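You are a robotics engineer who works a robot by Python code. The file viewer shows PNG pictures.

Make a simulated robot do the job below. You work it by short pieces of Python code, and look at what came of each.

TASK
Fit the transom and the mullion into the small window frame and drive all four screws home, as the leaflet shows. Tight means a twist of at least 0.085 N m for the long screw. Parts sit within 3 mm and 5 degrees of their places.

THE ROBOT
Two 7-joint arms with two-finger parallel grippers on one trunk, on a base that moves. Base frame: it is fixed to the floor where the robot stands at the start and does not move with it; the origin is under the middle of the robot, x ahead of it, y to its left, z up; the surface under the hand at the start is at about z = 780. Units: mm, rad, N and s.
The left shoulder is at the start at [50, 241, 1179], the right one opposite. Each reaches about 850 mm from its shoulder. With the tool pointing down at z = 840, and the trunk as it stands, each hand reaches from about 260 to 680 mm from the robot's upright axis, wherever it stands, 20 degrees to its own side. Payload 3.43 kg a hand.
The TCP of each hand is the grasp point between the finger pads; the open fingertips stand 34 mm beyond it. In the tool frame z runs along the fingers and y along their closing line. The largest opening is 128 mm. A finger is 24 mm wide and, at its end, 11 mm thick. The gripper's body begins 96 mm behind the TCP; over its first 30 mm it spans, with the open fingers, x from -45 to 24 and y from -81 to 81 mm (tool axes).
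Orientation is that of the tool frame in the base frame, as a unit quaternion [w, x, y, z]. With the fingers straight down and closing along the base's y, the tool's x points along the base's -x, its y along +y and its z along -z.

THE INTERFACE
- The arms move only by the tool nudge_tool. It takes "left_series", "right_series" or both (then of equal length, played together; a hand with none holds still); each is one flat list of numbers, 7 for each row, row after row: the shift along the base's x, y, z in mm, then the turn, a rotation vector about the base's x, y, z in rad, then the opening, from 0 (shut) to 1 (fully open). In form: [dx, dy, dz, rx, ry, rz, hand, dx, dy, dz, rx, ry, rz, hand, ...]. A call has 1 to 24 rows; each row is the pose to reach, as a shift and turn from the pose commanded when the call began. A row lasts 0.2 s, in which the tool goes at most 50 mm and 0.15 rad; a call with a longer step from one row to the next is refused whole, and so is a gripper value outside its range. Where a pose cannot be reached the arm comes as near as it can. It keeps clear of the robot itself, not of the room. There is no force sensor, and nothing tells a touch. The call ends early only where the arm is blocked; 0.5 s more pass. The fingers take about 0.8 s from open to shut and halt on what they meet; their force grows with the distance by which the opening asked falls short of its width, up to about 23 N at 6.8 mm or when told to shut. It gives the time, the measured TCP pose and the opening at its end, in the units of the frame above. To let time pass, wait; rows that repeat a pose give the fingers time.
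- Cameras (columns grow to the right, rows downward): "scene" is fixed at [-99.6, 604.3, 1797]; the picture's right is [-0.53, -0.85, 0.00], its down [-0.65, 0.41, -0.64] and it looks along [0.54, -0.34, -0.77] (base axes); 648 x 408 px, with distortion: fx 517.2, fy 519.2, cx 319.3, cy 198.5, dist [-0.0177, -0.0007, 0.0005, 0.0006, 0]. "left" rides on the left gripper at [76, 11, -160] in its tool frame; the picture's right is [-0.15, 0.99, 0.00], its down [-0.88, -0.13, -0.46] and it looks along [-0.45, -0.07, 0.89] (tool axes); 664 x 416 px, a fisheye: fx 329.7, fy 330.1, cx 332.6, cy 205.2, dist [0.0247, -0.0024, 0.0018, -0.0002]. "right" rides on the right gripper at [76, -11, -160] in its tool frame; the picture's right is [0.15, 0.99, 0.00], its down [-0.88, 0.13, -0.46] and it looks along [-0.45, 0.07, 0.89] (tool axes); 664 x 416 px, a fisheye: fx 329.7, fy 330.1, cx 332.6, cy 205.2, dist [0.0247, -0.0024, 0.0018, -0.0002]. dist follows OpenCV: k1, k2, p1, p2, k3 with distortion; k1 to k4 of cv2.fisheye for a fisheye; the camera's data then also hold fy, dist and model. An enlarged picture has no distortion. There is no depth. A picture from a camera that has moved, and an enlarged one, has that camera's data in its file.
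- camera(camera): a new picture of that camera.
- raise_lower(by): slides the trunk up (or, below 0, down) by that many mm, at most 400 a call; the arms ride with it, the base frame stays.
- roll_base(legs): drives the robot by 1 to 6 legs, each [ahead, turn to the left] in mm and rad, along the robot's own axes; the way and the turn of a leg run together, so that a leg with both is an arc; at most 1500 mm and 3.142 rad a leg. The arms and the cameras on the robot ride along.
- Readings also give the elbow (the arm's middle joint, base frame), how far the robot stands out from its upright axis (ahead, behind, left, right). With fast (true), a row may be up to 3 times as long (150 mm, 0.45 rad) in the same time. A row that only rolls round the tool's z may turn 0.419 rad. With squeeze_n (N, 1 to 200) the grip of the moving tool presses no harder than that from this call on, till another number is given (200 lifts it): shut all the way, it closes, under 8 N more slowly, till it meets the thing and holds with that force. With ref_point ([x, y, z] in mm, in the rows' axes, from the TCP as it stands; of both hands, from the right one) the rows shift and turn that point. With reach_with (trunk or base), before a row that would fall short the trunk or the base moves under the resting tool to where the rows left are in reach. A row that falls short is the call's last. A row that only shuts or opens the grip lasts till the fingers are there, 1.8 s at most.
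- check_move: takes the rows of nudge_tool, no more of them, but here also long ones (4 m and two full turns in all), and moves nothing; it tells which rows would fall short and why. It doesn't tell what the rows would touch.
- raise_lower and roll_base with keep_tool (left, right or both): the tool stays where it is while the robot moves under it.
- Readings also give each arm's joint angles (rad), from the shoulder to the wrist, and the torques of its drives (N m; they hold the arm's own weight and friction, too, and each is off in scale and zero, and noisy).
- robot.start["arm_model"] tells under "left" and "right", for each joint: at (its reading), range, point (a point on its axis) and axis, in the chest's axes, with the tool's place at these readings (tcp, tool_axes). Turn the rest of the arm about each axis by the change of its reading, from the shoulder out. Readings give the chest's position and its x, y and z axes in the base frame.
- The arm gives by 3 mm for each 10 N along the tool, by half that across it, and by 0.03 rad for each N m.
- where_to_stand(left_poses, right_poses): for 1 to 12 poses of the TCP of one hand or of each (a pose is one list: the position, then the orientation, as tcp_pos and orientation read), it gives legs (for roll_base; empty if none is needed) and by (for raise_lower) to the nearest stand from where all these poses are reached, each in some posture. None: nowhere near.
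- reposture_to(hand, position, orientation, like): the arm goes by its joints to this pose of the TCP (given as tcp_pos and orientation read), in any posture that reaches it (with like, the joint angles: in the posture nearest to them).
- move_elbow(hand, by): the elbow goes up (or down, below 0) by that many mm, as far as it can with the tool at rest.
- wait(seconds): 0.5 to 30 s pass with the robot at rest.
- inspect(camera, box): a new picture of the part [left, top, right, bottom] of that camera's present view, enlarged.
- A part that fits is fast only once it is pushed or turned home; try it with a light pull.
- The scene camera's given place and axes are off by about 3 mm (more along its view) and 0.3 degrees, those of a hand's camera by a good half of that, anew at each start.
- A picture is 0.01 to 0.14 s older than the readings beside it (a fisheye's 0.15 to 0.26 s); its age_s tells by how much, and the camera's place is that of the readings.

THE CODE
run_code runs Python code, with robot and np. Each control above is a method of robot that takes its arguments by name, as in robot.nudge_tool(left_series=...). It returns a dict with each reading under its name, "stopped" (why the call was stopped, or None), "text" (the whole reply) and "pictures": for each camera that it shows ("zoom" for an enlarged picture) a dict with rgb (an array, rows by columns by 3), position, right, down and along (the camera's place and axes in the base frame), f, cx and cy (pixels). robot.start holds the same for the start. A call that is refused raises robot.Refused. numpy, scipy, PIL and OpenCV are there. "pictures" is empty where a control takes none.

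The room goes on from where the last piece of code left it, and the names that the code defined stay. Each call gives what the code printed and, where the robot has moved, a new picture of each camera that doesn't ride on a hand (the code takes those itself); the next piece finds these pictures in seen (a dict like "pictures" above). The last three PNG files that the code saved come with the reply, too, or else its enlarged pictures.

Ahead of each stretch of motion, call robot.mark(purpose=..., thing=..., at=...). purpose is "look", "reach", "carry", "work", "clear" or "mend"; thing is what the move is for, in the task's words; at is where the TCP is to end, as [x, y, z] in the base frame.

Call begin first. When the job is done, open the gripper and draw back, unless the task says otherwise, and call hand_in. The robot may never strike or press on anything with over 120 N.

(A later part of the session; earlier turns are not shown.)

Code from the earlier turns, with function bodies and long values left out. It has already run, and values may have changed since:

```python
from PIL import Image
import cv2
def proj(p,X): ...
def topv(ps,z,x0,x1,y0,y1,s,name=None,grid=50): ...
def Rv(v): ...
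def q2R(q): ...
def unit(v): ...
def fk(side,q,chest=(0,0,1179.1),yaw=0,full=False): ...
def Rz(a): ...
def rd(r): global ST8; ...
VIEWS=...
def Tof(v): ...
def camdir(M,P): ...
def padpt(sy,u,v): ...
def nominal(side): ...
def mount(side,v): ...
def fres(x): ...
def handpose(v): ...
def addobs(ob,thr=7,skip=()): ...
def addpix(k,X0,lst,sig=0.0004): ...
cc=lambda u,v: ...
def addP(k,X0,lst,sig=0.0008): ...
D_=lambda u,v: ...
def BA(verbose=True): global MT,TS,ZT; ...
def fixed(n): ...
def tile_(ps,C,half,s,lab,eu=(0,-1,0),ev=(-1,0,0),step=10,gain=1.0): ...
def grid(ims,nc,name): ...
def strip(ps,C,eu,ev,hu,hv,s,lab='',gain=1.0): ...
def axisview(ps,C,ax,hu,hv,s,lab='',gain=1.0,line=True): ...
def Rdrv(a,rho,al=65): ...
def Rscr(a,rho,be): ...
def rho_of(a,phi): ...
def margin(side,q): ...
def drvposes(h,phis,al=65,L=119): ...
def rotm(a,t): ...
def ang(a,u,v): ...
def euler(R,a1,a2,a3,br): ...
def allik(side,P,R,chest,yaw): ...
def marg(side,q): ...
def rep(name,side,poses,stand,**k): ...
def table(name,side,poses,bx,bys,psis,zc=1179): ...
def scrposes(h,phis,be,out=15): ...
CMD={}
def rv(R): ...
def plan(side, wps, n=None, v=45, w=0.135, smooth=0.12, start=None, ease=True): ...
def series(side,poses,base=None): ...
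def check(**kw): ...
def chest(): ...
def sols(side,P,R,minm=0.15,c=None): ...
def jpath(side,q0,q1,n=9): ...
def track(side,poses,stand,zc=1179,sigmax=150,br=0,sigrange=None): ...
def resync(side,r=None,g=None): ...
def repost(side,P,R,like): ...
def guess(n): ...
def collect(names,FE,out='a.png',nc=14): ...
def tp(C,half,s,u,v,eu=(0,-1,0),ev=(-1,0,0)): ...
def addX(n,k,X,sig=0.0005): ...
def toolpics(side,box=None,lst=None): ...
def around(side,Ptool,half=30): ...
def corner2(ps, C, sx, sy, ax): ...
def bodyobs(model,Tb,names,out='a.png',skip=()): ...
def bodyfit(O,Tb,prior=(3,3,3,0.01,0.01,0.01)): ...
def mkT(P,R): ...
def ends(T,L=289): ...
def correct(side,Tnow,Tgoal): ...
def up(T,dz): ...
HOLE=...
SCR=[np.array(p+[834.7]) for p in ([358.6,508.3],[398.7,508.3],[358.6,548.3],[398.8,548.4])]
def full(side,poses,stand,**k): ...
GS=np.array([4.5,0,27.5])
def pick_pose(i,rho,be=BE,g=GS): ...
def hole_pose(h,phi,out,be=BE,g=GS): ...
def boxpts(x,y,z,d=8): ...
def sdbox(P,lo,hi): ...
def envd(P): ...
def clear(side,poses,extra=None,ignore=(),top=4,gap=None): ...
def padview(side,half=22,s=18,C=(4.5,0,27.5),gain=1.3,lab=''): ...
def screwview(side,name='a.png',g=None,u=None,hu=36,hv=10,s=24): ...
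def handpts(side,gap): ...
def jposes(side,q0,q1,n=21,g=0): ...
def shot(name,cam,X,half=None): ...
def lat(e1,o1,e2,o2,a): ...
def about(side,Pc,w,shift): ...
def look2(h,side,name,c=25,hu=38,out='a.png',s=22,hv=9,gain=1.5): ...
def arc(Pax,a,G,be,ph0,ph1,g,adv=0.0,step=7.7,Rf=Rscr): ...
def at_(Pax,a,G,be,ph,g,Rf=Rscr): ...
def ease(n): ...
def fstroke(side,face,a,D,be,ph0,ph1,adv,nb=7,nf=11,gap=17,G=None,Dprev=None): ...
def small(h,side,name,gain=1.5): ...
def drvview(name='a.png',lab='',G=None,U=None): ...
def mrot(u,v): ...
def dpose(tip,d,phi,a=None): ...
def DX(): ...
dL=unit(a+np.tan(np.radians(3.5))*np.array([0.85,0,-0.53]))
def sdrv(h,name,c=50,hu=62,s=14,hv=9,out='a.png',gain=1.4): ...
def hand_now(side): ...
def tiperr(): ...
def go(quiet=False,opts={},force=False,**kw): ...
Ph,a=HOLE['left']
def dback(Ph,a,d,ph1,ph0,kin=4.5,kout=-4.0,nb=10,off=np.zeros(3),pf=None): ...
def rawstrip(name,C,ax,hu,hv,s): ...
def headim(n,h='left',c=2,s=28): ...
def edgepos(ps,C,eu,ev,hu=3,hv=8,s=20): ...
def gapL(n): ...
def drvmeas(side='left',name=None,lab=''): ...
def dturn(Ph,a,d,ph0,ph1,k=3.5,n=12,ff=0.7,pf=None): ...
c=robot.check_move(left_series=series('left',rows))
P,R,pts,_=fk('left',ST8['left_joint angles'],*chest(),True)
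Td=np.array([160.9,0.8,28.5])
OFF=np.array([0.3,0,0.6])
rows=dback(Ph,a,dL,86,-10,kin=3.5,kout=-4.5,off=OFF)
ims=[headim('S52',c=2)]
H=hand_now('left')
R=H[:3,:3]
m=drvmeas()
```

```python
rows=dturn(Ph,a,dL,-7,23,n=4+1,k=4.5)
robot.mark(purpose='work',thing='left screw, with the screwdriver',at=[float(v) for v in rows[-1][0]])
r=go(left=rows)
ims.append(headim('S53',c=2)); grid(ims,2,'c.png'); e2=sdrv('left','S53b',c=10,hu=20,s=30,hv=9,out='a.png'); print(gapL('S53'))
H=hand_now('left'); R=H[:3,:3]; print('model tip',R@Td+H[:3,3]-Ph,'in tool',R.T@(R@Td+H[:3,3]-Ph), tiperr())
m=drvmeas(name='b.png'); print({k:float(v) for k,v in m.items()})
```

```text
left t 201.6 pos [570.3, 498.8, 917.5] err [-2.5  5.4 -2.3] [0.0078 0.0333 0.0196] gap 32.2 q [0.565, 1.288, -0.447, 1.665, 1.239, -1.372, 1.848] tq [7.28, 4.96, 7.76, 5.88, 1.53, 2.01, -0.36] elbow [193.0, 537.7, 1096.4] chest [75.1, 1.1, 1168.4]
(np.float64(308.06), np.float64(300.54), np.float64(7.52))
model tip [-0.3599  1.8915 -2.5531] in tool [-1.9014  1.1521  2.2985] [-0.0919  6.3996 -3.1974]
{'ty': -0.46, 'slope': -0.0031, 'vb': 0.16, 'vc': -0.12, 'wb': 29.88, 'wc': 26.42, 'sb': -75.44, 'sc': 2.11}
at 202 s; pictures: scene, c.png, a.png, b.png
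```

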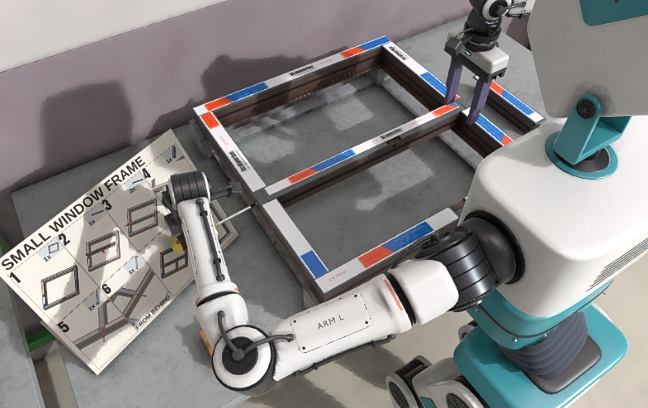

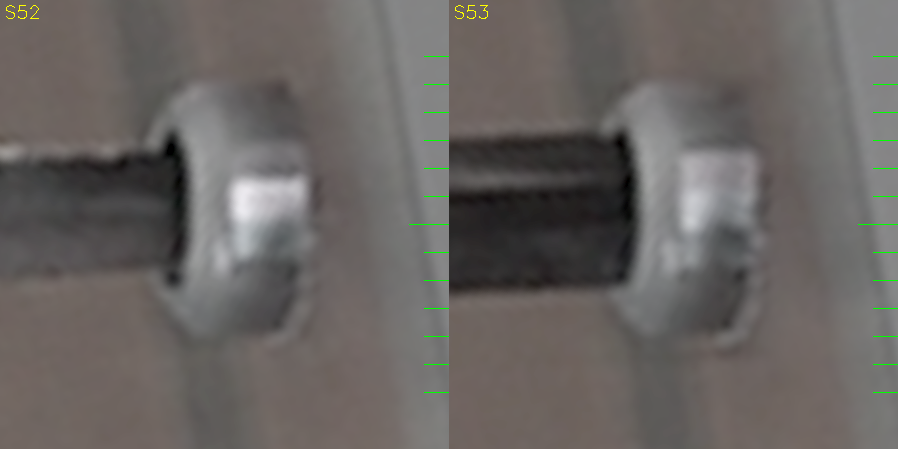

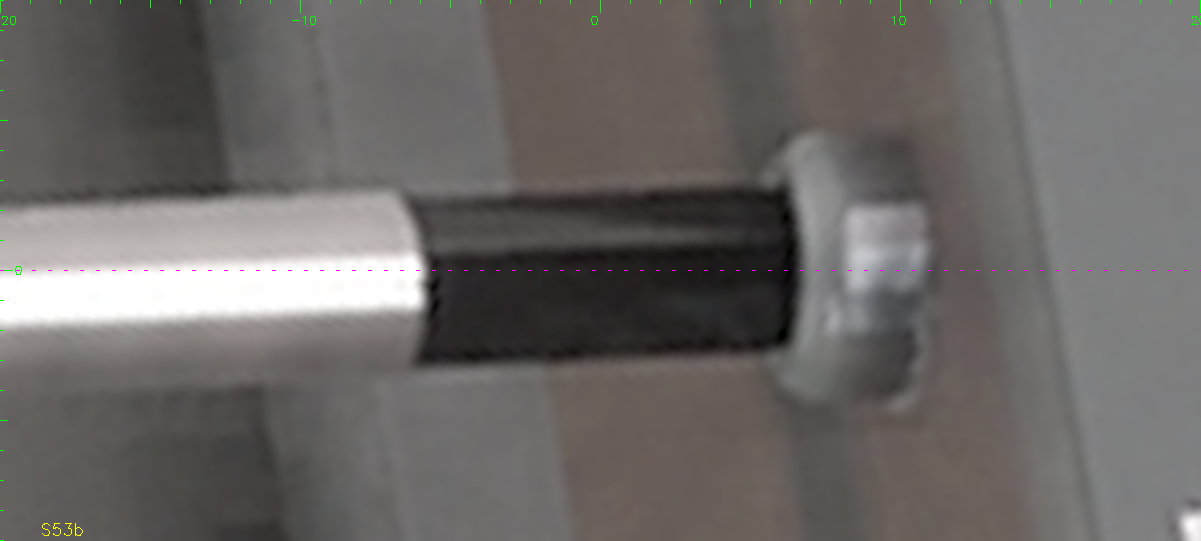

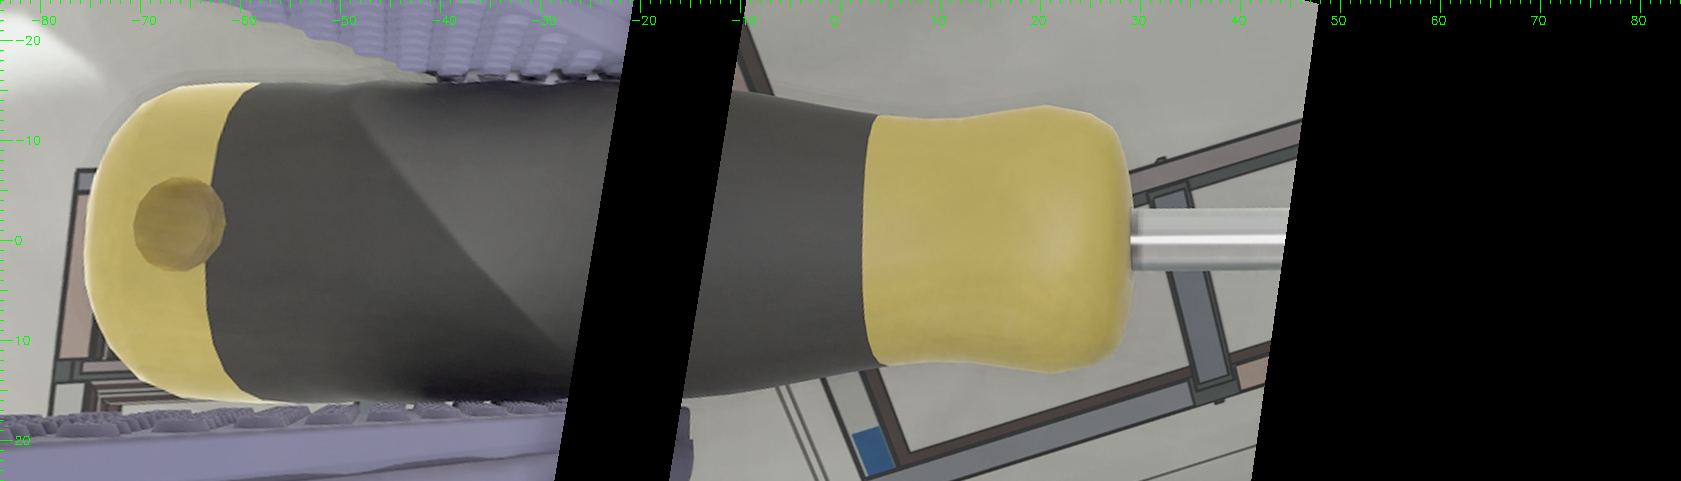

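```python
Rc=CMD['left'][1]
p=robot.camera(camera='left')['pictures']['left']; Hc=handpose(dict(cam='left',st=ST8,p=p))
Pf,Rf=fk('left',ST8['left_joint angles'],(0,0,0)); C=np.array(ST8['chest axes']).T
print('lag about screw axis: reading',rv(q2R(ST8['left_orientation'])@Rc.T)@a,'camera',rv(Hc[:3,:3]@Rc.T)@a,'fk',rv(C@Rf@Rc.T)@a)
print(rv(Hc[:3,:3]@Rc.T),rv(C@Rf@Rc.T))
```

```text
lag about screw axis: reading -0.033291107565003905 camera -0.03174238406337844 fk -0.03363462346224044
[0.0063 0.0317 0.0189] [0.0076 0.0336 0.0196]
at 202 s; pictures: none, as the robot has not moved
```

```python
print({k:(np.round(v[0],1),np.round(v[1],4)) for k,v in HOLE.items()})
Td=np.array([160.7,0.0,27.5]); Ud=unit([0.999,0.0,0.032])
PR,aR=HOLE['right']
for lo,hi in [(-85,15),(-70,30),(-50,50)]:
    poses=[dpose(PR,aR,ph)[:2] for ph in np.linspace(lo,hi,9)]
    for zc in (1179,1060):
        table('L drives right %d..%d'%(lo,hi),'left',poses,75,[0,-100,-200,-300],[-30,-45,-60,-75,-90,-105],zc=zc)
```

```text
{'left': (array([590.2, 337.4, 893.4]), array([ 0.0012, -1.    ,  0.    ])), 'right': (array([ 589.2, -282.2,  893.4]), array([-0.0012,  1.    ,  0.    ])), 'front': (array([309. , -32.1, 893.4]), array([1.    , 0.0012, 0.    ])), 'rear': (array([609.4, -31.9, 893.4]), array([-1.    , -0.0012,  0.    ]))}
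L drives right -85..15 left bx 75 zc 1179 psi [-30, -45, -60, -75, -90, -105]
    0    .         .         .       0.07/575  0.05/527  0.09/498
 -100    .         .       0.02/553 -0.02/497 -0.03/456  0.01/435
 -200  0.07/604 -0.00/540 -0.04/479 -0.07/429 -0.12/397    .     
 -300 -0.02/536 -0.07/474 -0.09/417    .         .         .     
L drives right -85..15 left bx 75 zc 1060 psi [-30, -45, -60, -75, -90, -105]
    0    .         .         .       0.03/580  0.02/532  0.09/503
 -100    .         .       0.04/558 -0.07/503 -0.05/462  0.02/442
 -200  0.05/609  0.06/545 -0.01/485 -0.11/436    .         .     
 -300  0.08/542 -0.02/479 -0.10/424    .         .         .     
L drives right -70..30 left bx 75 zc 1179 psi [-30, -45, -60, -75, -90, -105]
    0    .         .         .         .       0.11/571  0.10/547
 -100    .         .       0.14/596  0.07/543 -0.03/506  0.05/491
 -200    .       0.14/587  0.07/529 -0.03/482 -0.12/454    .     
 -300  0.14/588  0.06/527 -0.04/473    .         .         .     
L drives right -70..30 left bx 75 zc 1060 psi [-30, -45, -60, -75, -90, -105]
    0    .         .         .         .       0.03/571  0.15/546
 -100    .         .       0.16/595  0.07/543 -0.04/506  0.06/490
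 -200    .       0.21/587  0.10/528 -0.03/481    .         .     
 -300  0.19/588  0.15/526 -0.00/472    .         .         .     
L drives right -50..50 left bx 75 zc 1179 psi [-30, -45, -60, -75, -90, -105]
    0    .         .         .         .         .      -1.00/610
 -100    .         .         .       0.13/604  0.01/572  0.15/561
 -200    .         .       0.18/592  0.15/550  0.05/526    .     
 -300    .       0.14/594  0.14/543    .         .         .     
L drives right -50..50 left bx 75 zc 1060 psi [-30, -45, -60, -75, -90, -105]
    0    .         .         .         .         .      -0.02/598
 -100    .         .         .       0.06/592  0.06/559  0.15/548
 -200    .         .       0.09/580  0.08/536    .         .     
 -300    .       0.04/582  0.15/530    .         .         .
at 202 s; pictures: none, as the robot has not moved
```

```python
def cpose(tip,d,gam,L=180):
    # coaxial hand: tool z = d, camera (tool x) at angle gam from straight up
    d=unit(d); x=rho_of(d,gam); x=unit(x-d*(x@d)); R=np.array([x,np.cross(d,x),d]).T; return (np.array(tip)-L*d,R,0)
poses=[cpose(PR-5*aR,aR,g)[:2] for g in np.linspace(-135,135,13)]
for zc in (1179,1060,950):
    table('R coax drives right','right',poses,75,[-200,-300,-400,-500],[-20,0,20,40,60],zc=zc)
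poses=[hole_pose('right',-20,o,55,GS) for o in (55,30,8)]+[hole_pose('right',ph,8,55,GS) for ph in np.linspace(-35,-80,4)]
for zc in (1179,1060):
    table('L inserts right b55','left',poses,75,[-100,-200,-300,-400,-500],[0,-15,-30,-45,-60,-75],zc=zc)
```

```text
R coax drives right right bx 75 zc 1179 psi [-20, 0, 20, 40, 60]
 -200    .      -0.32/605  0.04/562  0.11/555 -0.13/585
 -300    .      -0.04/569  0.08/517  0.30/498 -0.12/516
 -400    .       0.01/549  0.13/489  0.15/456  0.20/460
 -500    .       0.07/547  0.22/480  0.36/433  0.56/420
R coax drives right right bx 75 zc 1060 psi [-20, 0, 20, 40, 60]
 -200    .      -0.18/559 -0.09/512  0.12/504 -0.37/537
 -300 -1.00/597 -0.11/520 -0.08/462  0.19/440 -0.20/461
 -400 -1.00/578 -0.07/498 -0.08/430  0.22/392  0.03/397
 -500 -1.00/576  0.02/495  0.06/420  0.33/366  0.21/350
R coax drives right right bx 75 zc 950 psi [-20, 0, 20, 40, 60]
 -200 -1.00/611 -0.17/537  0.02/488 -0.16/479 -0.51/513
 -300 -1.00/576 -0.12/495  0.02/435  0.01/412 -0.28/434
 -400 -1.00/556 -0.12/472 -0.03/401  0.15/360 -0.08/365
 -500 -1.00/555 -0.11/470 -0.07/390  0.14/330  0.09/313
L inserts right b55 left bx 75 zc 1179 psi [0, -15, -30, -45, -60, -75]
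 -100    .         .         .      -0.02/584 -0.03/520 -0.01/459
 -200    .         .       0.01/558 -0.01/495 -0.03/432 -0.05/373
 -300 -0.11/590  0.03/535  0.01/475 -0.04/412 -0.06/351 -0.14/301
 -400  0.04/521 -0.00/463 -0.07/401 -0.08/338    .         .     
 -500  0.01/464 -0.09/402 -0.08/340    .         .         .     
L inserts right b55 left bx 75 zc 1060 psi [0, -15, -30, -45, -60, -75]
 -100    .         .         .      -0.01/579 -0.05/514 -0.05/452
 -200    .      -0.24/611  0.05/552  0.02/489 -0.04/425 -0.07/365
 -300 -0.09/585  0.04/530  0.06/469 -0.00/405 -0.10/342    .     
 -400  0.11/515  0.07/456  0.00/393 -0.10/329    .         .     
 -500  0.09/457 -0.03/394    .         .         .         .
at 202 s; pictures: none, as the robot has not moved
```

```python
PR=PR+np.array([0.9,-0.3,0]); HOLE['right']=(PR,aR)
GC=np.array([0,0,29.])
ins=[cpose(PR-o*aR,aR,0,29)[:2] for o in (62,35,10)]
table('R coax inserts right','right',ins,75,[0,-100,-200,-300],[0,15,30,45,60])
for lo,hi in [(-135,135),(-150,120),(-120,150)]:
    poses=[cpose(PR-5*aR,aR,g)[:2] for g in np.linspace(lo,hi,13)]
    table('R coax drives right %d %d'%(lo,hi),'right',poses,75,[-150,-200,-250,-300,-350],[25,30,35,40,45,50])
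for g in range(-180,181,30):
    P,R,_=cpose(PR-4*aR,aR,g); print(g,end=' '); clear('right',[(P,R,0)],gap=32,top=3)
```

```text
R coax inserts right right bx 75 zc 1179 psi [0, 15, 30, 45, 60]
    0    .         .         .         .         .     
 -100  0.14/609  0.33/574  0.30/558  0.17/564 -0.05/590
 -200  0.57/572  0.66/530  0.64/506  0.39/503  0.22/521
 -300  0.83/550  0.92/503  0.85/470  0.55/456  0.42/464
R coax drives right -135 135 right bx 75 zc 1179 psi [25, 30, 35, 40, 45, 50]
 -150  0.02/587  0.03/585  0.01/585 -0.04/588 -0.10/594 -0.18/601
 -200  0.07/558  0.09/555  0.14/554  0.11/556 -0.00/560 -0.09/566
 -250  0.08/532  0.11/527  0.17/525  0.22/525  0.07/528 -0.07/533
 -300  0.11/510  0.12/504  0.13/500  0.30/498  0.26/500  0.14/503
 -350  0.13/492  0.14/484  0.16/478  0.32/475  0.41/475  0.34/476
R coax drives right -150 120 right bx 75 zc 1179 psi [25, 30, 35, 40, 45, 50]
 -150  0.06/587  0.04/585  0.01/585 -0.04/588 -0.10/594 -0.18/601
 -200  0.21/558  0.18/555  0.16/554  0.11/556 -0.00/560 -0.07/566
 -250  0.18/532  0.22/527  0.26/525  0.22/525  0.07/528 -0.07/533
 -300  0.16/510  0.21/504  0.17/500  0.37/498  0.26/500  0.14/503
 -350  0.16/492  0.22/484  0.17/478  0.33/475  0.41/475  0.34/476
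R coax drives right -120 150 right bx 75 zc 1179 psi [25, 30, 35, 40, 45, 50]
 -150 -0.32/587 -0.14/585 -0.10/585 -0.12/588 -0.15/594 -0.26/601
 -200 -0.21/558 -0.13/555 -0.08/554  0.01/556 -0.00/560 -0.09/566
 -250 -0.12/532 -0.10/527 -0.09/525  0.01/525  0.07/528 -0.06/533
 -300 -0.10/510 -0.08/504 -0.08/500  0.08/498  0.18/500  0.14/503
 -350 -0.08/492 -0.06/484 -0.06/478  0.10/475  0.21/475  0.27/476
-180 [((3.4, 0), ('cam', 'table')), ((45.4, 0), ('finger', 'mullion0')), ((61.4, 0), ('wrist', 'table'))]
-150 [((9.2, 0), ('cam', 'table')), ((30.6, 0), ('finger', 'mullion0')), ((59.6, 0), ('body', 'table'))]
-120 [((23.3, 0), ('finger', 'mullion0')), ((35.9, 0), ('cam', 'table')), ((44.2, 0), ('body', 'table'))]
-90 [((25.4, 0), ('finger', 'mullion0')), ((47.4, 0), ('body', 'table')), ((61.4, 0), ('wrist', 'table'))]
-60 [((23.3, 0), ('finger', 'mullion0')), ((44.2, 0), ('body', 'table')), ((61.4, 0), ('wrist', 'table'))]
-30 [((30.6, 0), ('finger', 'mullion0')), ((59.6, 0), ('body', 'table')), ((61.4, 0), ('wrist', 'table'))]
0 [((45.4, 0), ('finger', 'mullion0')), ((61.4, 0), ('wrist', 'table')), ((66.4, 0), ('body', 'table'))]
30 [((30.6, 0), ('finger', 'mullion0')), ((59.6, 0), ('body', 'table')), ((61.4, 0), ('wrist', 'table'))]
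60 [((23.3, 0), ('finger', 'mullion0')), ((44.2, 0), ('body', 'table')), ((61.4, 0), ('wrist', 'table'))]
90 [((25.4, 0), ('finger', 'mullion0')), ((47.4, 0), ('body', 'table')), ((61.4, 0), ('wrist', 'table'))]
120 [((23.3, 0), ('finger', 'mullion0')), ((44.2, 0), ('body', 'table')), ((54.9, 0), ('cam', 'table'))]
150 [((20.2, 0), ('cam', 'table')), ((30.6, 0), ('finger', 'mullion0')), ((59.6, 0), ('body', 'table'))]
180 [((3.4, 0), ('cam', 'table')), ((45.4, 0), ('finger', 'mullion0')), ((61.4, 0), ('wrist', 'table'))]
at 202 s; pictures: none, as the robot has not moved
```

```python
np.set_printoptions(suppress=True,linewidth=200)
ST_R=(75,-300,40)
poses=[cpose(PR-5*aR,aR,g)[:2] for g in np.linspace(-135,135,13)]
for br in (1,-1):
    rep('R drive br%d'%br,'right',poses,ST_R,br=br)
    rep('R insert br%d'%br,'right',ins,ST_R,br=br)
def standT(st): return mkT([st[0],st[1],0],Rz(np.radians(st[2])))
def S_(side,P,R,st,zc=1175,minm=0.2,step=2):
    return [(np.round(q,2).tolist(),round(float(m),2),round(float(sg))) for q,m,sg in sols(side,P,R,minm,(np.array([st[0],st[1],zc]),np.radians(st[2])))][::step]
for g in (0,):
    for x in S_('right',*cpose(PR-5*aR,aR,g)[:2],ST_R): print('drive',g,x)
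for x in S_('right',*ins[0],ST_R,minm=0.4): print('ins',x)
```

```text
R drive br1 (75, -300, 40) margin -9.0 d 498 498 498 ((array([ 3.67,  2.86, -1.34,  1.37, -2.25,  2.67,  2.25]), -138), (array([ 3.2 ,  2.86, -1.79,  1.37, -1.5 ,  2.23,  0.89]), -180))
R insert br1 (75, -300, 40) margin 0.63 d 458 458 443 ((array([-0.52,  0.59,  0.57,  1.58, -0.78,  1.34, -1.73]), 120), (array([-0.44,  0.55,  0.48,  1.65, -0.87,  1.24, -1.67]), 126))
R drive br-1 (75, -300, 40) margin 0.3 d 498 498 498 ((array([-0.48,  1.61, -0.84,  1.37, -2.45, -1.59, -2.01]), 18), (array([-0.47,  1.61, -0.84,  1.37, -2.45, -1.59,  2.71]), 18))
R insert br-1 (75, -300, 40) margin 0.58 d 458 458 443 ((array([-0.47,  0.53,  0.62,  1.58,  2.28, -1.4 ,  1.47]), 126), (array([-0.4 ,  0.49,  0.53,  1.65,  2.19, -1.3 ,  1.52]), 132))
drive 0 ([-0.33, 1.62, -0.98, 1.38, 0.7, 1.59, -2.79], 0.21, 18)
drive 0 ([-0.92, 1.67, -0.48, 1.38, -2.37, -1.63, 0.3], 0.23, 12)
drive 0 ([1.03, 1.62, -2.26, 1.38, -2.52, -1.54, 0.4], 0.31, 24)
drive 0 ([-0.88, 0.92, 0.51, 1.38, -0.27, 1.43, -2.09], 0.28, 84)
drive 0 ([-0.77, 0.81, 0.59, 1.38, -0.45, 1.47, -1.96], 0.38, 96)
drive 0 ([-0.66, 0.7, 0.68, 1.38, -0.61, 1.54, -1.84], 0.46, 108)
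drive 0 ([-0.55, 0.6, 0.78, 1.38, -0.77, 1.63, -1.74], 0.38, 120)
drive 0 ([-0.44, 0.52, 0.88, 1.38, -0.92, 1.73, -1.65], 0.28, 132)
drive 0 ([-0.72, 0.75, 0.64, 1.38, 2.61, -1.51, 1.24], 0.25, 102)
drive 0 ([-0.61, 0.65, 0.73, 1.38, 2.45, -1.58, 1.35], 0.41, 114)
drive 0 ([-0.5, 0.56, 0.83, 1.38, 2.29, -1.68, 1.45], 0.33, 126)
drive 0 ([-0.38, 0.48, 0.94, 1.38, 2.15, -1.79, 1.53], 0.22, 138)
ins ([-0.71, 0.85, 0.4, 1.59, -0.41, 1.17, -1.98], 0.44, 96)
ins ([-0.62, 0.72, 0.49, 1.59, -0.6, 1.24, -1.84], 0.53, 108)
ins ([-0.53, 0.6, 0.58, 1.59, -0.78, 1.34, -1.72], 0.63, 120)
ins ([-0.43, 0.48, 0.68, 1.59, -0.94, 1.46, -1.62], 0.55, 132)
ins ([-0.32, 0.37, 0.78, 1.59, -1.09, 1.58, -1.54], 0.42, 144)
ins ([-0.53, 0.6, 0.58, 1.59, 2.36, -1.34, 1.43], 0.5, 120)
ins ([-0.43, 0.48, 0.68, 1.59, 2.2, -1.46, 1.53], 0.55, 132)
ins ([-0.32, 0.37, 0.78, 1.59, 2.05, -1.58, 1.61], 0.42, 144)
at 202 s; pictures: none, as the robot has not moved
```

```python
def HO(u,v,z,yaw,pitchL=0):
    d=np.array([np.cos(np.radians(yaw)),np.sin(np.radians(yaw)),0]); zl=np.array([d[1],-d[0],0.]); zl=Rv(d*np.radians(pitchL))@zl
    RL=np.array([d,np.cross(zl,d),zl]).T; PL=np.array([u,v,z],float)
    RR=np.array([RL[:,1],np.cross(d,RL[:,1]),d]).T; PRr=PL+RL@np.array([-19,0,22.])
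    return (PL,RL),(PRr,RR)
res=[]
for u in (420,480,540):
  for v in (-60,0,60):
    for z in (1020,1100):
      for yaw in (30,45,60):
        for pl in (0,-30):
          (PL,RL),(PRr,RR)=HO(u,v,z,yaw,pl)
          sl=[x for x in S_('left',PL,RL,(0,0,0),minm=0.1,step=1) if x[0][5]<0 and x[0][1]<1.3 and -150<=x[2]<=-90]
          sr=[x for x in S_('right',PRr-70*RR[:,2],RR,(0,0,0),minm=0.1,step=1) if x[0][5]>0 and x[0][1]<1.3 and 90<=x[2]<=150]
          if sl and sr:
              bl=max(sl,key=lambda x:x[1]); br_=max(sr,key=lambda x:x[1]); res.append((min(bl[1],br_[1]),u,v,z,yaw,pl,bl,br_))
res.sort(key=lambda x:-x[0])
for x in res[:14]: print(x)
(PL,RL),_=HO(480,0,1050,45,-30); print(RL)
```

```text
Traceback (most recent call last):
  File "code126", line 14, in <module>
    sr=[x for x in S_('right',PRr-70*RR[:,2],RR,(0,0,0),minm=0.1,step=1) if x[0][5]>0 and x[0][1]<1.3 and 90<=x[2]<=150]
                   ~~^^^^^^^^^^^^^^^^^^^^^^^^^^^^^^^^^^^^^^^^^^^^^^^^^^^
  File "code125", line 9, in S_
    return [(np.round(q,2).tolist(),round(float(m),2),round(float(sg))) for q,m,sg in sols(side,P,R,minm,(np.array([st[0],st[1],zc]),np.radians(st[2])))][::step]
                                                                                      ~~~~^^^^^^^^^^^^^^^^^^^^^^^^^^^^^^^^^^^^^^^^^^^^^^^^^^^^^^^^^^^^^^
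  File "code27", line 4, in sols
    c=c or chest(); q,d=allik(side,P,R,*c); q=q.reshape(-1,7); m=marg(side,q); return [(q[i],m[i],np.degrees(SIG[i%len(SIG)])) for i in range(len(q)) if m[i]>minm]
                                              ^^^^^^^^^
AttributeError: 'NoneType' object has no attribute 'reshape'
at 202 s; pictures: none, as the robot has not moved
```

```python
def S_(side,P,R,st,zc=1175,minm=0.2,step=2):
    try: return [(np.round(q,2).tolist(),round(float(m),2),round(float(sg))) for q,m,sg in sols(side,P,R,minm,(np.array([st[0],st[1],zc]),np.radians(st[2])))][::step]
    except AttributeError: return []
res=[]
for u in (480,540,600):
  for v in (-60,0,60):
    for z in (1020,1100):
      for yaw in (30,45,60):
        for pl in (0,-30):
          (PL,RL),(PRr,RR)=HO(u,v,z,yaw,pl)
          sl=[x for x in S_('left',PL,RL,(0,0,0),minm=0.1,step=1) if x[0][5]<0 and x[0][1]<1.3 and -150<=x[2]<=-90]
          sr=[x for x in S_('right',PRr-70*RR[:,2],RR,(0,0,0),minm=0.1,step=1) if x[0][5]>0 and x[0][1]<1.3 and 90<=x[2]<=150]
          if sl and sr:
              bl=max(sl,key=lambda x:x[1]); br_=max(sr,key=lambda x:x[1]); res.append((min(bl[1],br_[1]),u,v,z,yaw,pl,bl,br_))
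res.sort(key=lambda x:-x[0])
for x in res[:20]: print(x)
(PL,RL),_=HO(480,0,1050,45,-30); print(RL)
```

```text
(1.22, 540, 60, 1020, 60, 0, ([0.81, 0.82, -1.27, 2.13, -0.54, -0.7, -0.04], 1.22, -108), ([0.77, 0.86, -1.09, 1.93, -0.62, 0.11, -1.47], 1.26, 108))
(1.21, 540, 60, 1100, 60, 0, ([0.97, 0.84, -1.19, 2.24, -0.19, -0.79, -0.24], 1.22, -108), ([0.93, 0.9, -1.06, 2.03, -1.65, 0.16, -0.26], 1.21, 108))
(1.19, 600, 60, 1100, 60, 0, ([1.15, 0.79, -1.33, 2.02, -0.2, -0.66, -0.11], 1.19, -102), ([1.15, 0.83, -1.26, 1.79, -0.62, 0.15, -1.22], 1.23, 102))
(1.18, 480, 60, 1020, 60, 0, ([0.6, 0.85, -1.17, 2.32, -0.58, -0.78, -0.16], 1.23, -114), ([0.39, 0.84, -0.76, 2.15, -1.68, 0.21, -0.57], 1.18, 120))
(1.16, 600, 60, 1020, 60, 0, ([1.0, 0.76, -1.39, 1.91, -0.55, -0.61, 0.12], 1.16, -102), ([0.9, 0.76, -1.14, 1.69, -0.42, 0.22, -1.63], 1.16, 108))
(1.12, 540, 60, 1100, 60, -30, ([0.82, 0.72, -1.33, 1.95, -1.41, -0.85, 0.64], 1.12, -108), ([0.84, 0.86, -0.91, 2.05, -1.74, 0.26, -0.73], 1.13, 114))
(1.07, 480, 60, 1020, 60, -30, ([0.43, 0.69, -1.18, 1.93, -1.79, -0.85, 0.74], 1.07, -120), ([0.33, 0.77, -0.64, 2.18, -1.77, 0.32, -1.02], 1.09, 126))
(1.06, 540, 60, 1020, 60, -30, ([0.71, 0.66, -1.38, 1.75, -1.67, -0.94, 0.84], 1.06, -108), ([0.79, 0.87, -1.09, 1.96, -0.85, 0.09, -1.74], 1.26, 108))
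(1.05, 600, 60, 1100, 60, -30, ([0.99, 0.65, -1.43, 1.72, -1.42, -0.85, 0.81], 1.05, -102), ([1.18, 0.83, -1.26, 1.81, -0.75, 0.14, -1.59], 1.24, 102))
(1.04, 480, 0, 1020, 60, 0, ([0.69, 0.64, -1.29, 2.25, -0.58, -0.93, -0.23], 1.04, -120), ([0.35, 1.04, -0.71, 2.13, -0.69, 0.22, -1.45], 1.44, 108))
(1.04, 540, 0, 1020, 60, 0, ([0.94, 0.64, -1.43, 2.06, -0.53, -0.86, -0.03], 1.04, -108), ([0.61, 0.97, -0.88, 1.92, -0.55, 0.28, -1.54], 1.37, 108))
(1.04, 540, 0, 1100, 60, 0, ([1.08, 0.64, -1.32, 2.17, -0.23, -0.94, -0.21], 1.04, -108), ([0.93, 1.08, -1.05, 2.02, -0.62, 0.2, -1.23], 1.48, 102))
(1.02, 600, 0, 1100, 60, 0, ([1.32, 0.62, -1.53, 1.95, -0.25, -0.81, 0.03], 1.02, -96), ([1.08, 0.96, -1.16, 1.77, -0.43, 0.3, -1.4], 1.36, 102))
(0.99, 480, 0, 1100, 60, -30, ([0.79, 0.59, -1.44, 2.06, -1.33, -0.99, 0.36], 0.99, -114), ([0.56, 1.12, -0.67, 2.26, -1.32, 0.23, -1.09], 1.44, 108))
(0.99, 600, 0, 1020, 60, 0, ([1.08, 0.59, -1.49, 1.85, -0.52, -0.74, 0.11], 0.99, -102), ([0.8, 0.86, -1.0, 1.67, -0.44, 0.37, -1.61], 1.26, 108))
(0.98, 540, -60, 1020, 45, 0, ([1.08, 0.58, -1.52, 1.92, -0.57, -0.56, 0.13], 0.98, -102), ([0.08, 0.9, -0.36, 2.16, -1.71, 0.21, -0.54], 1.15, 120))
(0.98, 600, 60, 1020, 60, -30, ([0.87, 0.58, -1.47, 1.52, -1.64, -0.95, 0.99], 0.98, -102), ([0.82, 0.73, -1.01, 1.72, -0.84, 0.25, -1.77], 1.13, 114))
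(0.96, 480, 0, 1100, 60, 0, ([0.73, 0.56, -1.07, 2.37, -0.25, -1.04, -0.52], 0.96, -126), ([0.53, 1.11, -0.67, 2.24, -1.23, 0.22, -0.69], 1.45, 108))
(0.96, 540, 0, 1100, 60, -30, ([1.02, 0.56, -1.58, 1.88, -1.26, -1.04, 0.55], 0.96, -102), ([0.81, 1.03, -0.87, 2.04, -1.01, 0.27, -1.38], 1.44, 108))
(0.95, 480, 0, 1020, 60, -30, ([0.69, 0.55, -1.51, 1.86, -1.58, -1.05, 0.57], 0.95, -114), ([0.26, 0.98, -0.56, 2.16, -1.06, 0.28, -1.62], 1.38, 114))
[[ 0.7071 -0.3536  0.6124]
 [ 0.7071  0.3536 -0.6124]
 [ 0.      0.866   0.5   ]]
at 202 s; pictures: none, as the robot has not moved
```

```python
for u in (500,560):
  for v in (-220,-160,-100):
    for z in (1030,):
          (PL,RL),(PRr,RR)=HO(u,v,z,50,0)
          sl=[x for x in S_('left',PL,RL,(0,0,0),minm=0.1,step=1) if x[0][5]<0 and x[2] in (-114,)]
          sr=[x for x in S_('right',PRr,RR,(0,0,0),minm=0.1,step=1) if x[0][5]>0 and x[2] in (120,)]
          print(u,v,z,'L',sl,'R',sr)
# the pick with the right hand at heading 90
for yaw in (0,45,90,135,180,225,270,315):
    x=np.array([np.cos(np.radians(yaw)),np.sin(np.radians(yaw)),0]); z=np.array([0,0,-1.]); R=np.array([x,np.cross(z,x),z]).T
    print('pick cam side',yaw,[s for s in S_('right',SCR[1]+[0,0,29],R,(75,0,90),step=1) if s[0][5]>0 and s[2] in (78,96,114)])
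p=robot.camera(camera='right')['pictures']['right']; Image.fromarray(p['rgb']).resize((1328,832),Image.LANCZOS).save('a.png')
```

```text
500 -220 1030 L [([1.04, 0.04, -1.53, 1.69, -0.47, -0.93, -0.09], 0.44, -114)] R [([-0.05, 0.93, 0.02, 1.91, -0.86, 0.63, -1.28], 1.11, 120)]
500 -160 1030 L [([1.0, 0.23, -1.5, 1.87, -0.47, -0.9, -0.12], 0.63, -114)] R [([0.05, 0.92, -0.17, 2.02, -1.03, 0.45, -1.13], 1.2, 120)]
500 -100 1030 L [([0.95, 0.42, -1.44, 2.01, -0.47, -0.83, -0.15], 0.82, -114)] R [([0.21, 0.9, -0.42, 2.08, -1.37, 0.29, -0.82], 1.3, 120)]
560 -220 1030 L [([1.06, 0.02, -1.47, 1.5, -0.46, -0.74, -0.07], 0.42, -114)] R [([0.27, 0.93, -0.25, 1.69, -0.8, 0.64, -1.33], 1.33, 120)]
560 -160 1030 L [([1.03, 0.21, -1.43, 1.68, -0.44, -0.72, -0.11], 0.61, -114)] R [([0.35, 0.9, -0.4, 1.8, -0.93, 0.47, -1.22], 1.3, 120)]
560 -100 1030 L [([0.97, 0.39, -1.36, 1.82, -0.42, -0.65, -0.15], 0.79, -114)] R [([0.46, 0.85, -0.59, 1.86, -1.17, 0.31, -1.0], 1.25, 120)]
pick cam side 0 [([1.6, 0.9, -1.86, 1.51, -1.53, 1.31, 2.17], 0.7, 78), ([1.26, 0.91, -1.36, 1.51, -1.76, 1.53, 2.16], 0.48, 96), ([0.97, 0.82, -0.9, 1.51, -1.99, 1.74, 2.09], 0.27, 114)]
pick cam side 45 [([1.6, 0.9, -1.86, 1.51, -1.53, 1.31, 1.39], 0.7, 78), ([1.26, 0.91, -1.36, 1.51, -1.76, 1.53, 1.37], 0.48, 96), ([0.97, 0.82, -0.9, 1.51, -1.99, 1.74, 1.31], 0.27, 114)]
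pick cam side 90 [([1.6, 0.9, -1.86, 1.51, -1.53, 1.31, 0.6], 0.7, 78), ([1.26, 0.91, -1.36, 1.51, -1.76, 1.53, 0.59], 0.48, 96), ([0.97, 0.82, -0.9, 1.51, -1.99, 1.74, 0.52], 0.27, 114)]
pick cam side 135 [([1.6, 0.9, -1.86, 1.51, -1.53, 1.31, -0.18], 0.7, 78), ([1.26, 0.91, -1.36, 1.51, -1.76, 1.53, -0.2], 0.48, 96), ([0.97, 0.82, -0.9, 1.51, -1.99, 1.74, -0.26], 0.27, 114)]
pick cam side 180 [([1.6, 0.9, -1.86, 1.51, -1.53, 1.31, -0.97], 0.7, 78), ([1.26, 0.91, -1.36, 1.51, -1.76, 1.53, -0.98], 0.48, 96), ([0.97, 0.82, -0.9, 1.51, -1.99, 1.74, -1.05], 0.27, 114)]
pick cam side 225 [([1.6, 0.9, -1.86, 1.51, -1.53, 1.31, -1.75], 0.7, 78), ([1.26, 0.91, -1.36, 1.51, -1.76, 1.53, -1.77], 0.48, 96), ([0.97, 0.82, -0.9, 1.51, -1.99, 1.74, -1.83], 0.27, 114)]
pick cam side 270 [([1.6, 0.9, -1.86, 1.51, -1.53, 1.31, -2.54], 0.46, 78), ([1.26, 0.91, -1.36, 1.51, -1.76, 1.53, -2.55], 0.45, 96), ([0.97, 0.82, -0.9, 1.51, -1.99, 1.74, -2.62], 0.27, 114)]
pick cam side 315 []
at 202 s; pictures: a.png
```

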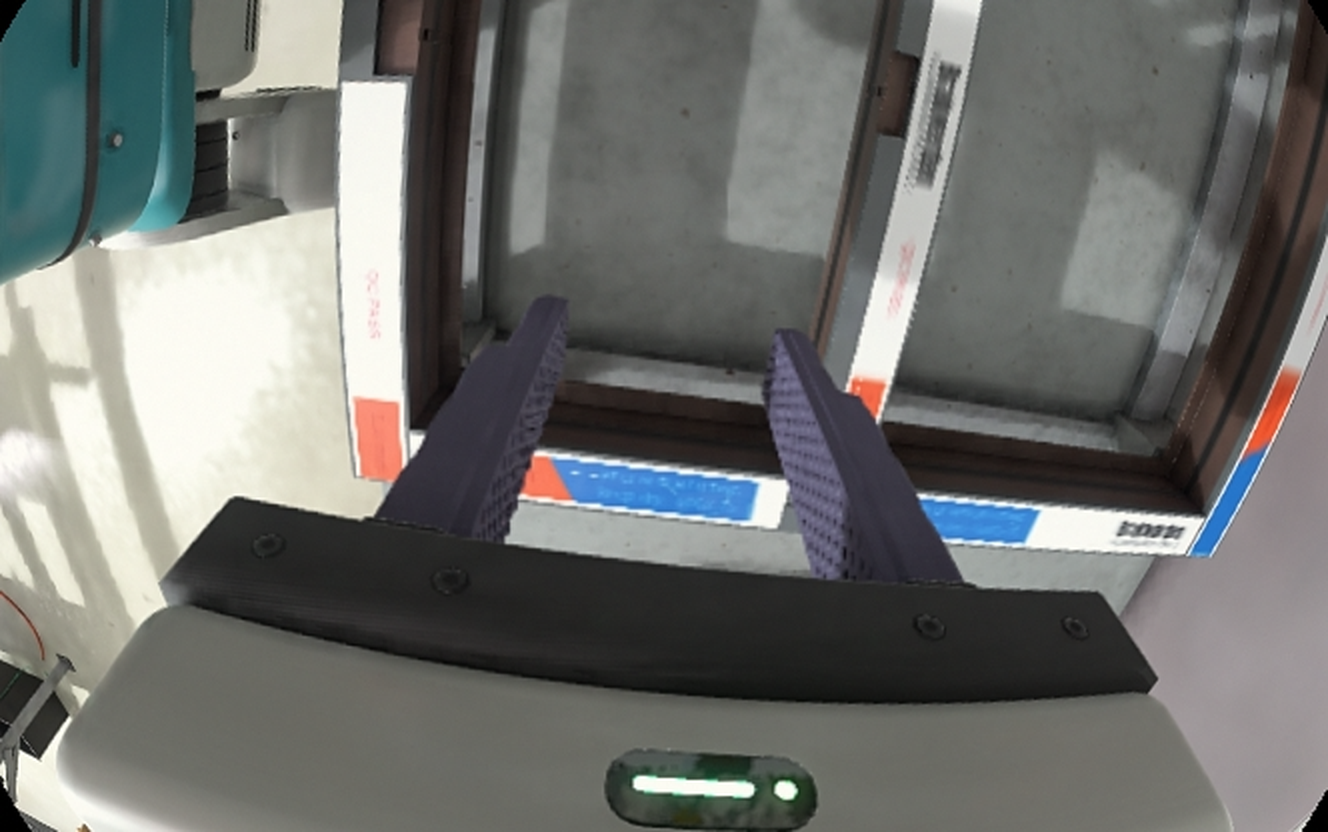

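```python
pr=robot.camera(camera='right')['pictures']['right']; pl=robot.camera(camera='left')['pictures']['left']; psn=robot.camera(camera='scene')['pictures']['scene']
im1=topv([pr],0,-1400,900,-1600,700,0.35,grid=200); im2=topv([psn],0,-1400,900,-1600,700,0.35,grid=200)
grid([im1,im2],2,'a.png')
print([ (n,v['cam']) for n,v in VIEWS.items() if v['cam']!='scene'][:60])
Image.fromarray(robot.start['pictures']['scene']['rgb']).resize((1296,816),Image.LANCZOS).save('b.png')
grid([robot.start['pictures'][c]['rgb'] for c in ('left','right')],2,'c.png')
```

```text
[('R0', 'right'), ('L0', 'left'), ('R1', 'right'), ('L1', 'left'), ('R2', 'right'), ('L2', 'left'), ('R3', 'right'), ('R4', 'right'), ('L4', 'left'), ('L5', 'left'), ('L6', 'left'), ('L8', 'left'), ('L10', 'left'), ('L11', 'left'), ('L12', 'left'), ('L13', 'left'), ('L14', 'left'), ('L15', 'left'), ('L16', 'left'), ('L17', 'left'), ('L18', 'left'), ('L19', 'left'), ('L200', 'left'), ('L201', 'left'), ('L202', 'left'), ('L203', 'left'), ('L204', 'left'), ('L210', 'left'), ('L211', 'left'), ('L212', 'left'), ('L213', 'left'), ('L214', 'left'), ('L215', 'left'), ('L220', 'left'), ('L221', 'left'), ('L230', 'left'), ('L24', 'left')]
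at 202 s; pictures: a.png, b.png, c.png
```

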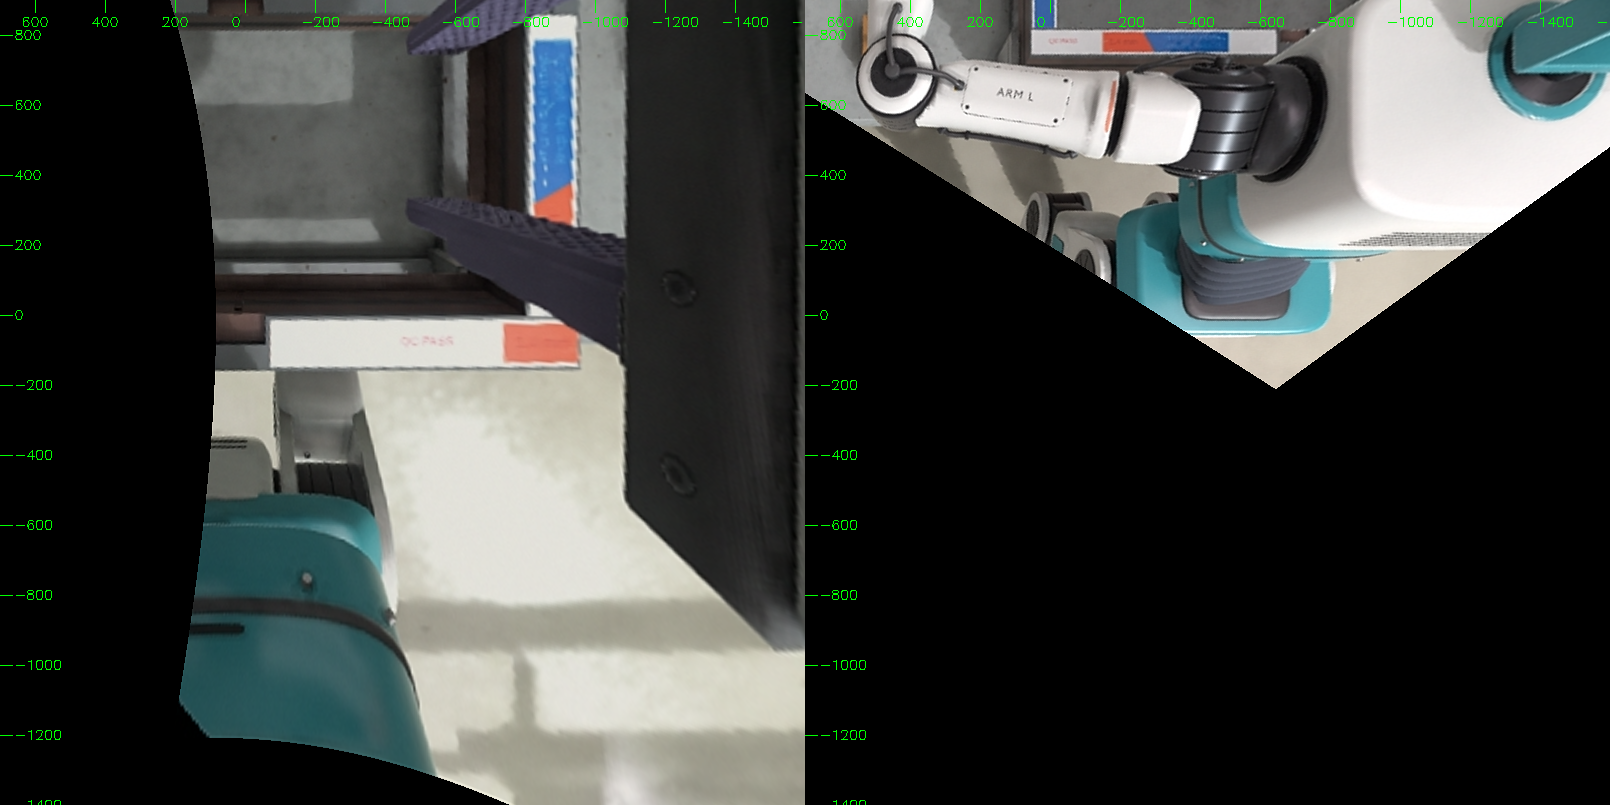

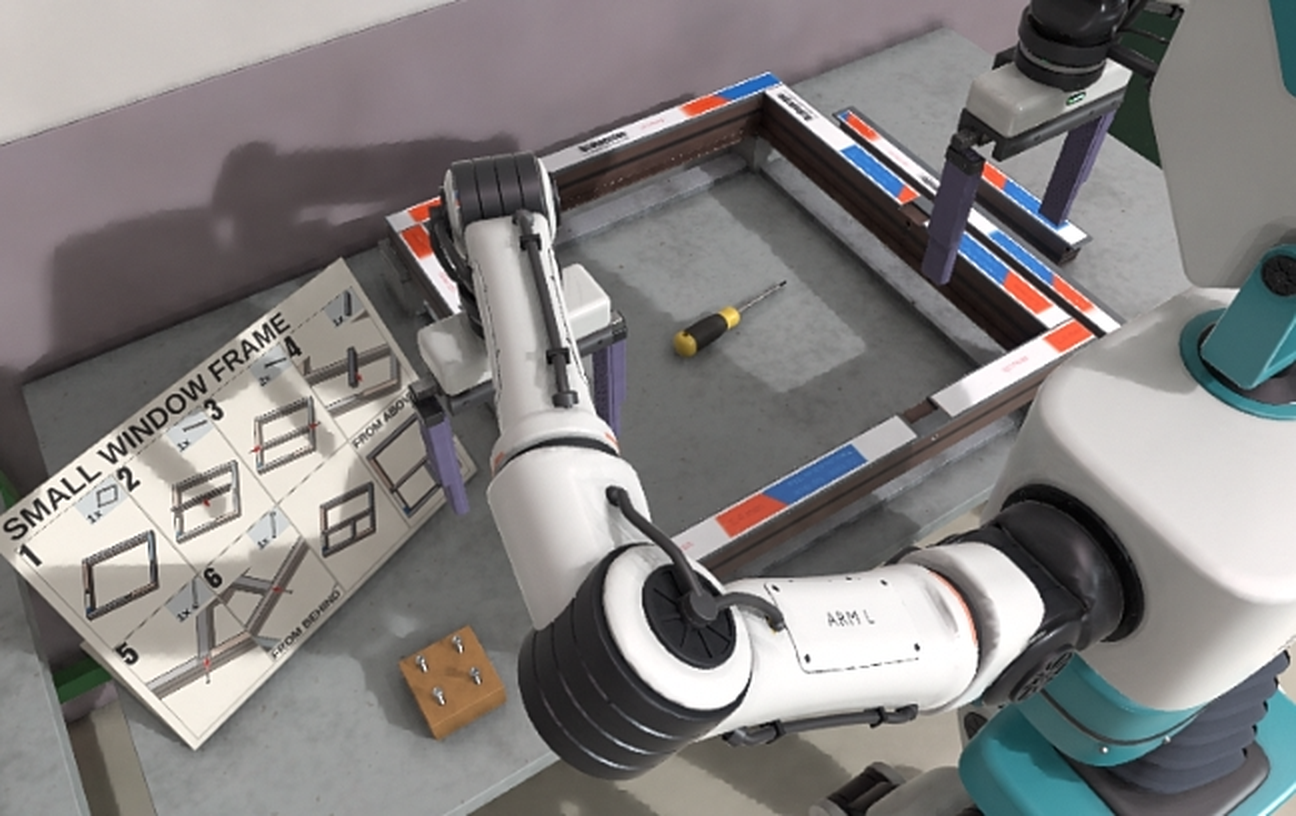

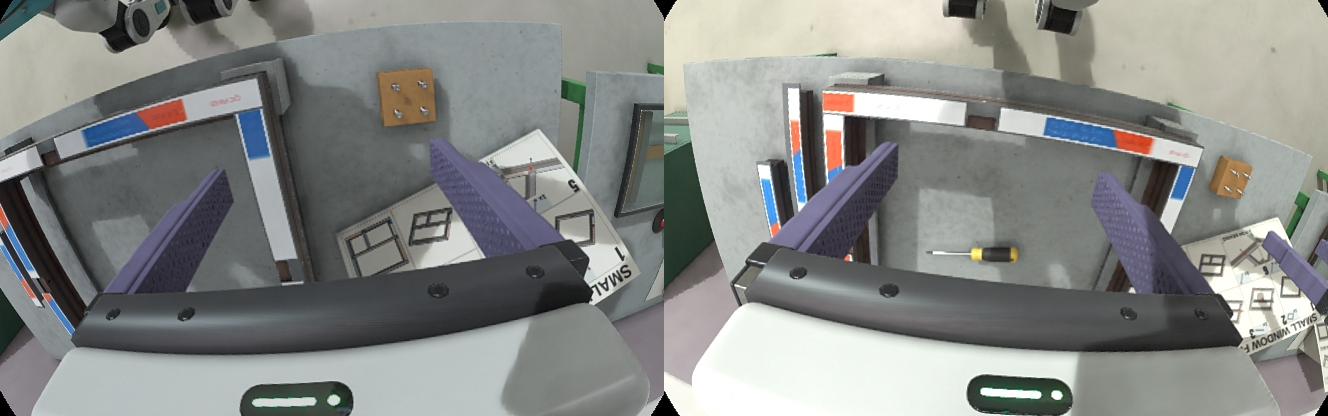

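```python
p0=robot.start['pictures']['right']; p0l=robot.start['pictures']['left']
print(p0['position'],p0l['position'])
def ray(p,u,v):
    # numerical inverse of proj
    from scipy.optimize import least_squares
    o=np.array(p['position']); al=np.array(p['along']); ri=np.array(p['right']); dn=np.array(p['down'])
    f=lambda w: np.array(proj(p,o+1000*(al+w[0]*ri+w[1]*dn))).ravel()-[u,v]
    w=least_squares(f,[0,0]).x; return o,unit(al+w[0]*ri+w[1]*dn)
def hitz(p,u,v,z): o,d=ray(p,u,v); return o+d*(z-o[2])/d[2]
for nm,p,u,v in [('R foot a',p0,800-664,56),('R foot b',p0,835-664,55),('R lfoot a',p0,1170-664,103),('R lfoot b',p0,1205-664,115),('wheel',p0,1058-664,32),('wheel2',p0,963-664,17)]:
    print(nm,[np.round(hitz(p,u,v,z)) for z in (0,60,740)])
ims=[]
for n in ['R0','R1','R2','R3','R4','L0','L1','L2','L4']:
    im=VIEWS[n]['p']['rgb'].copy(); cv2.putText(im,n+str(np.round(VIEWS[n]['p']['position'])),(5,400),0,0.6,(255,0,0),2); ims.append(im)
grid(ims,3,'a.png')
```

```text
[ 228.6  -25.9 1378.4] [ 288.2  425.3 1296.8]
R foot a [array([ 316., -900.,    0.]), array([ 312., -862.,   60.]), array([ 269., -431.,  740.])]
R foot b [array([ 310., -717.,    0.]), array([ 307., -687.,   60.]), array([ 266., -346.,  740.])]
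R lfoot a [array([302., 775.,   0.]), array([298., 740.,  60.]), array([262., 345., 740.])]
R lfoot b [array([308., 985.,   0.]), array([305., 941.,  60.]), array([265., 442., 740.])]
wheel [array([120., 207.,   0.]), array([125., 196.,  60.]), array([178.,  82., 740.])]
wheel2 [array([ 119., -177.,    0.]), array([ 124., -170.,   60.]), array([178., -96., 740.])]
at 202 s; pictures: a.png
```

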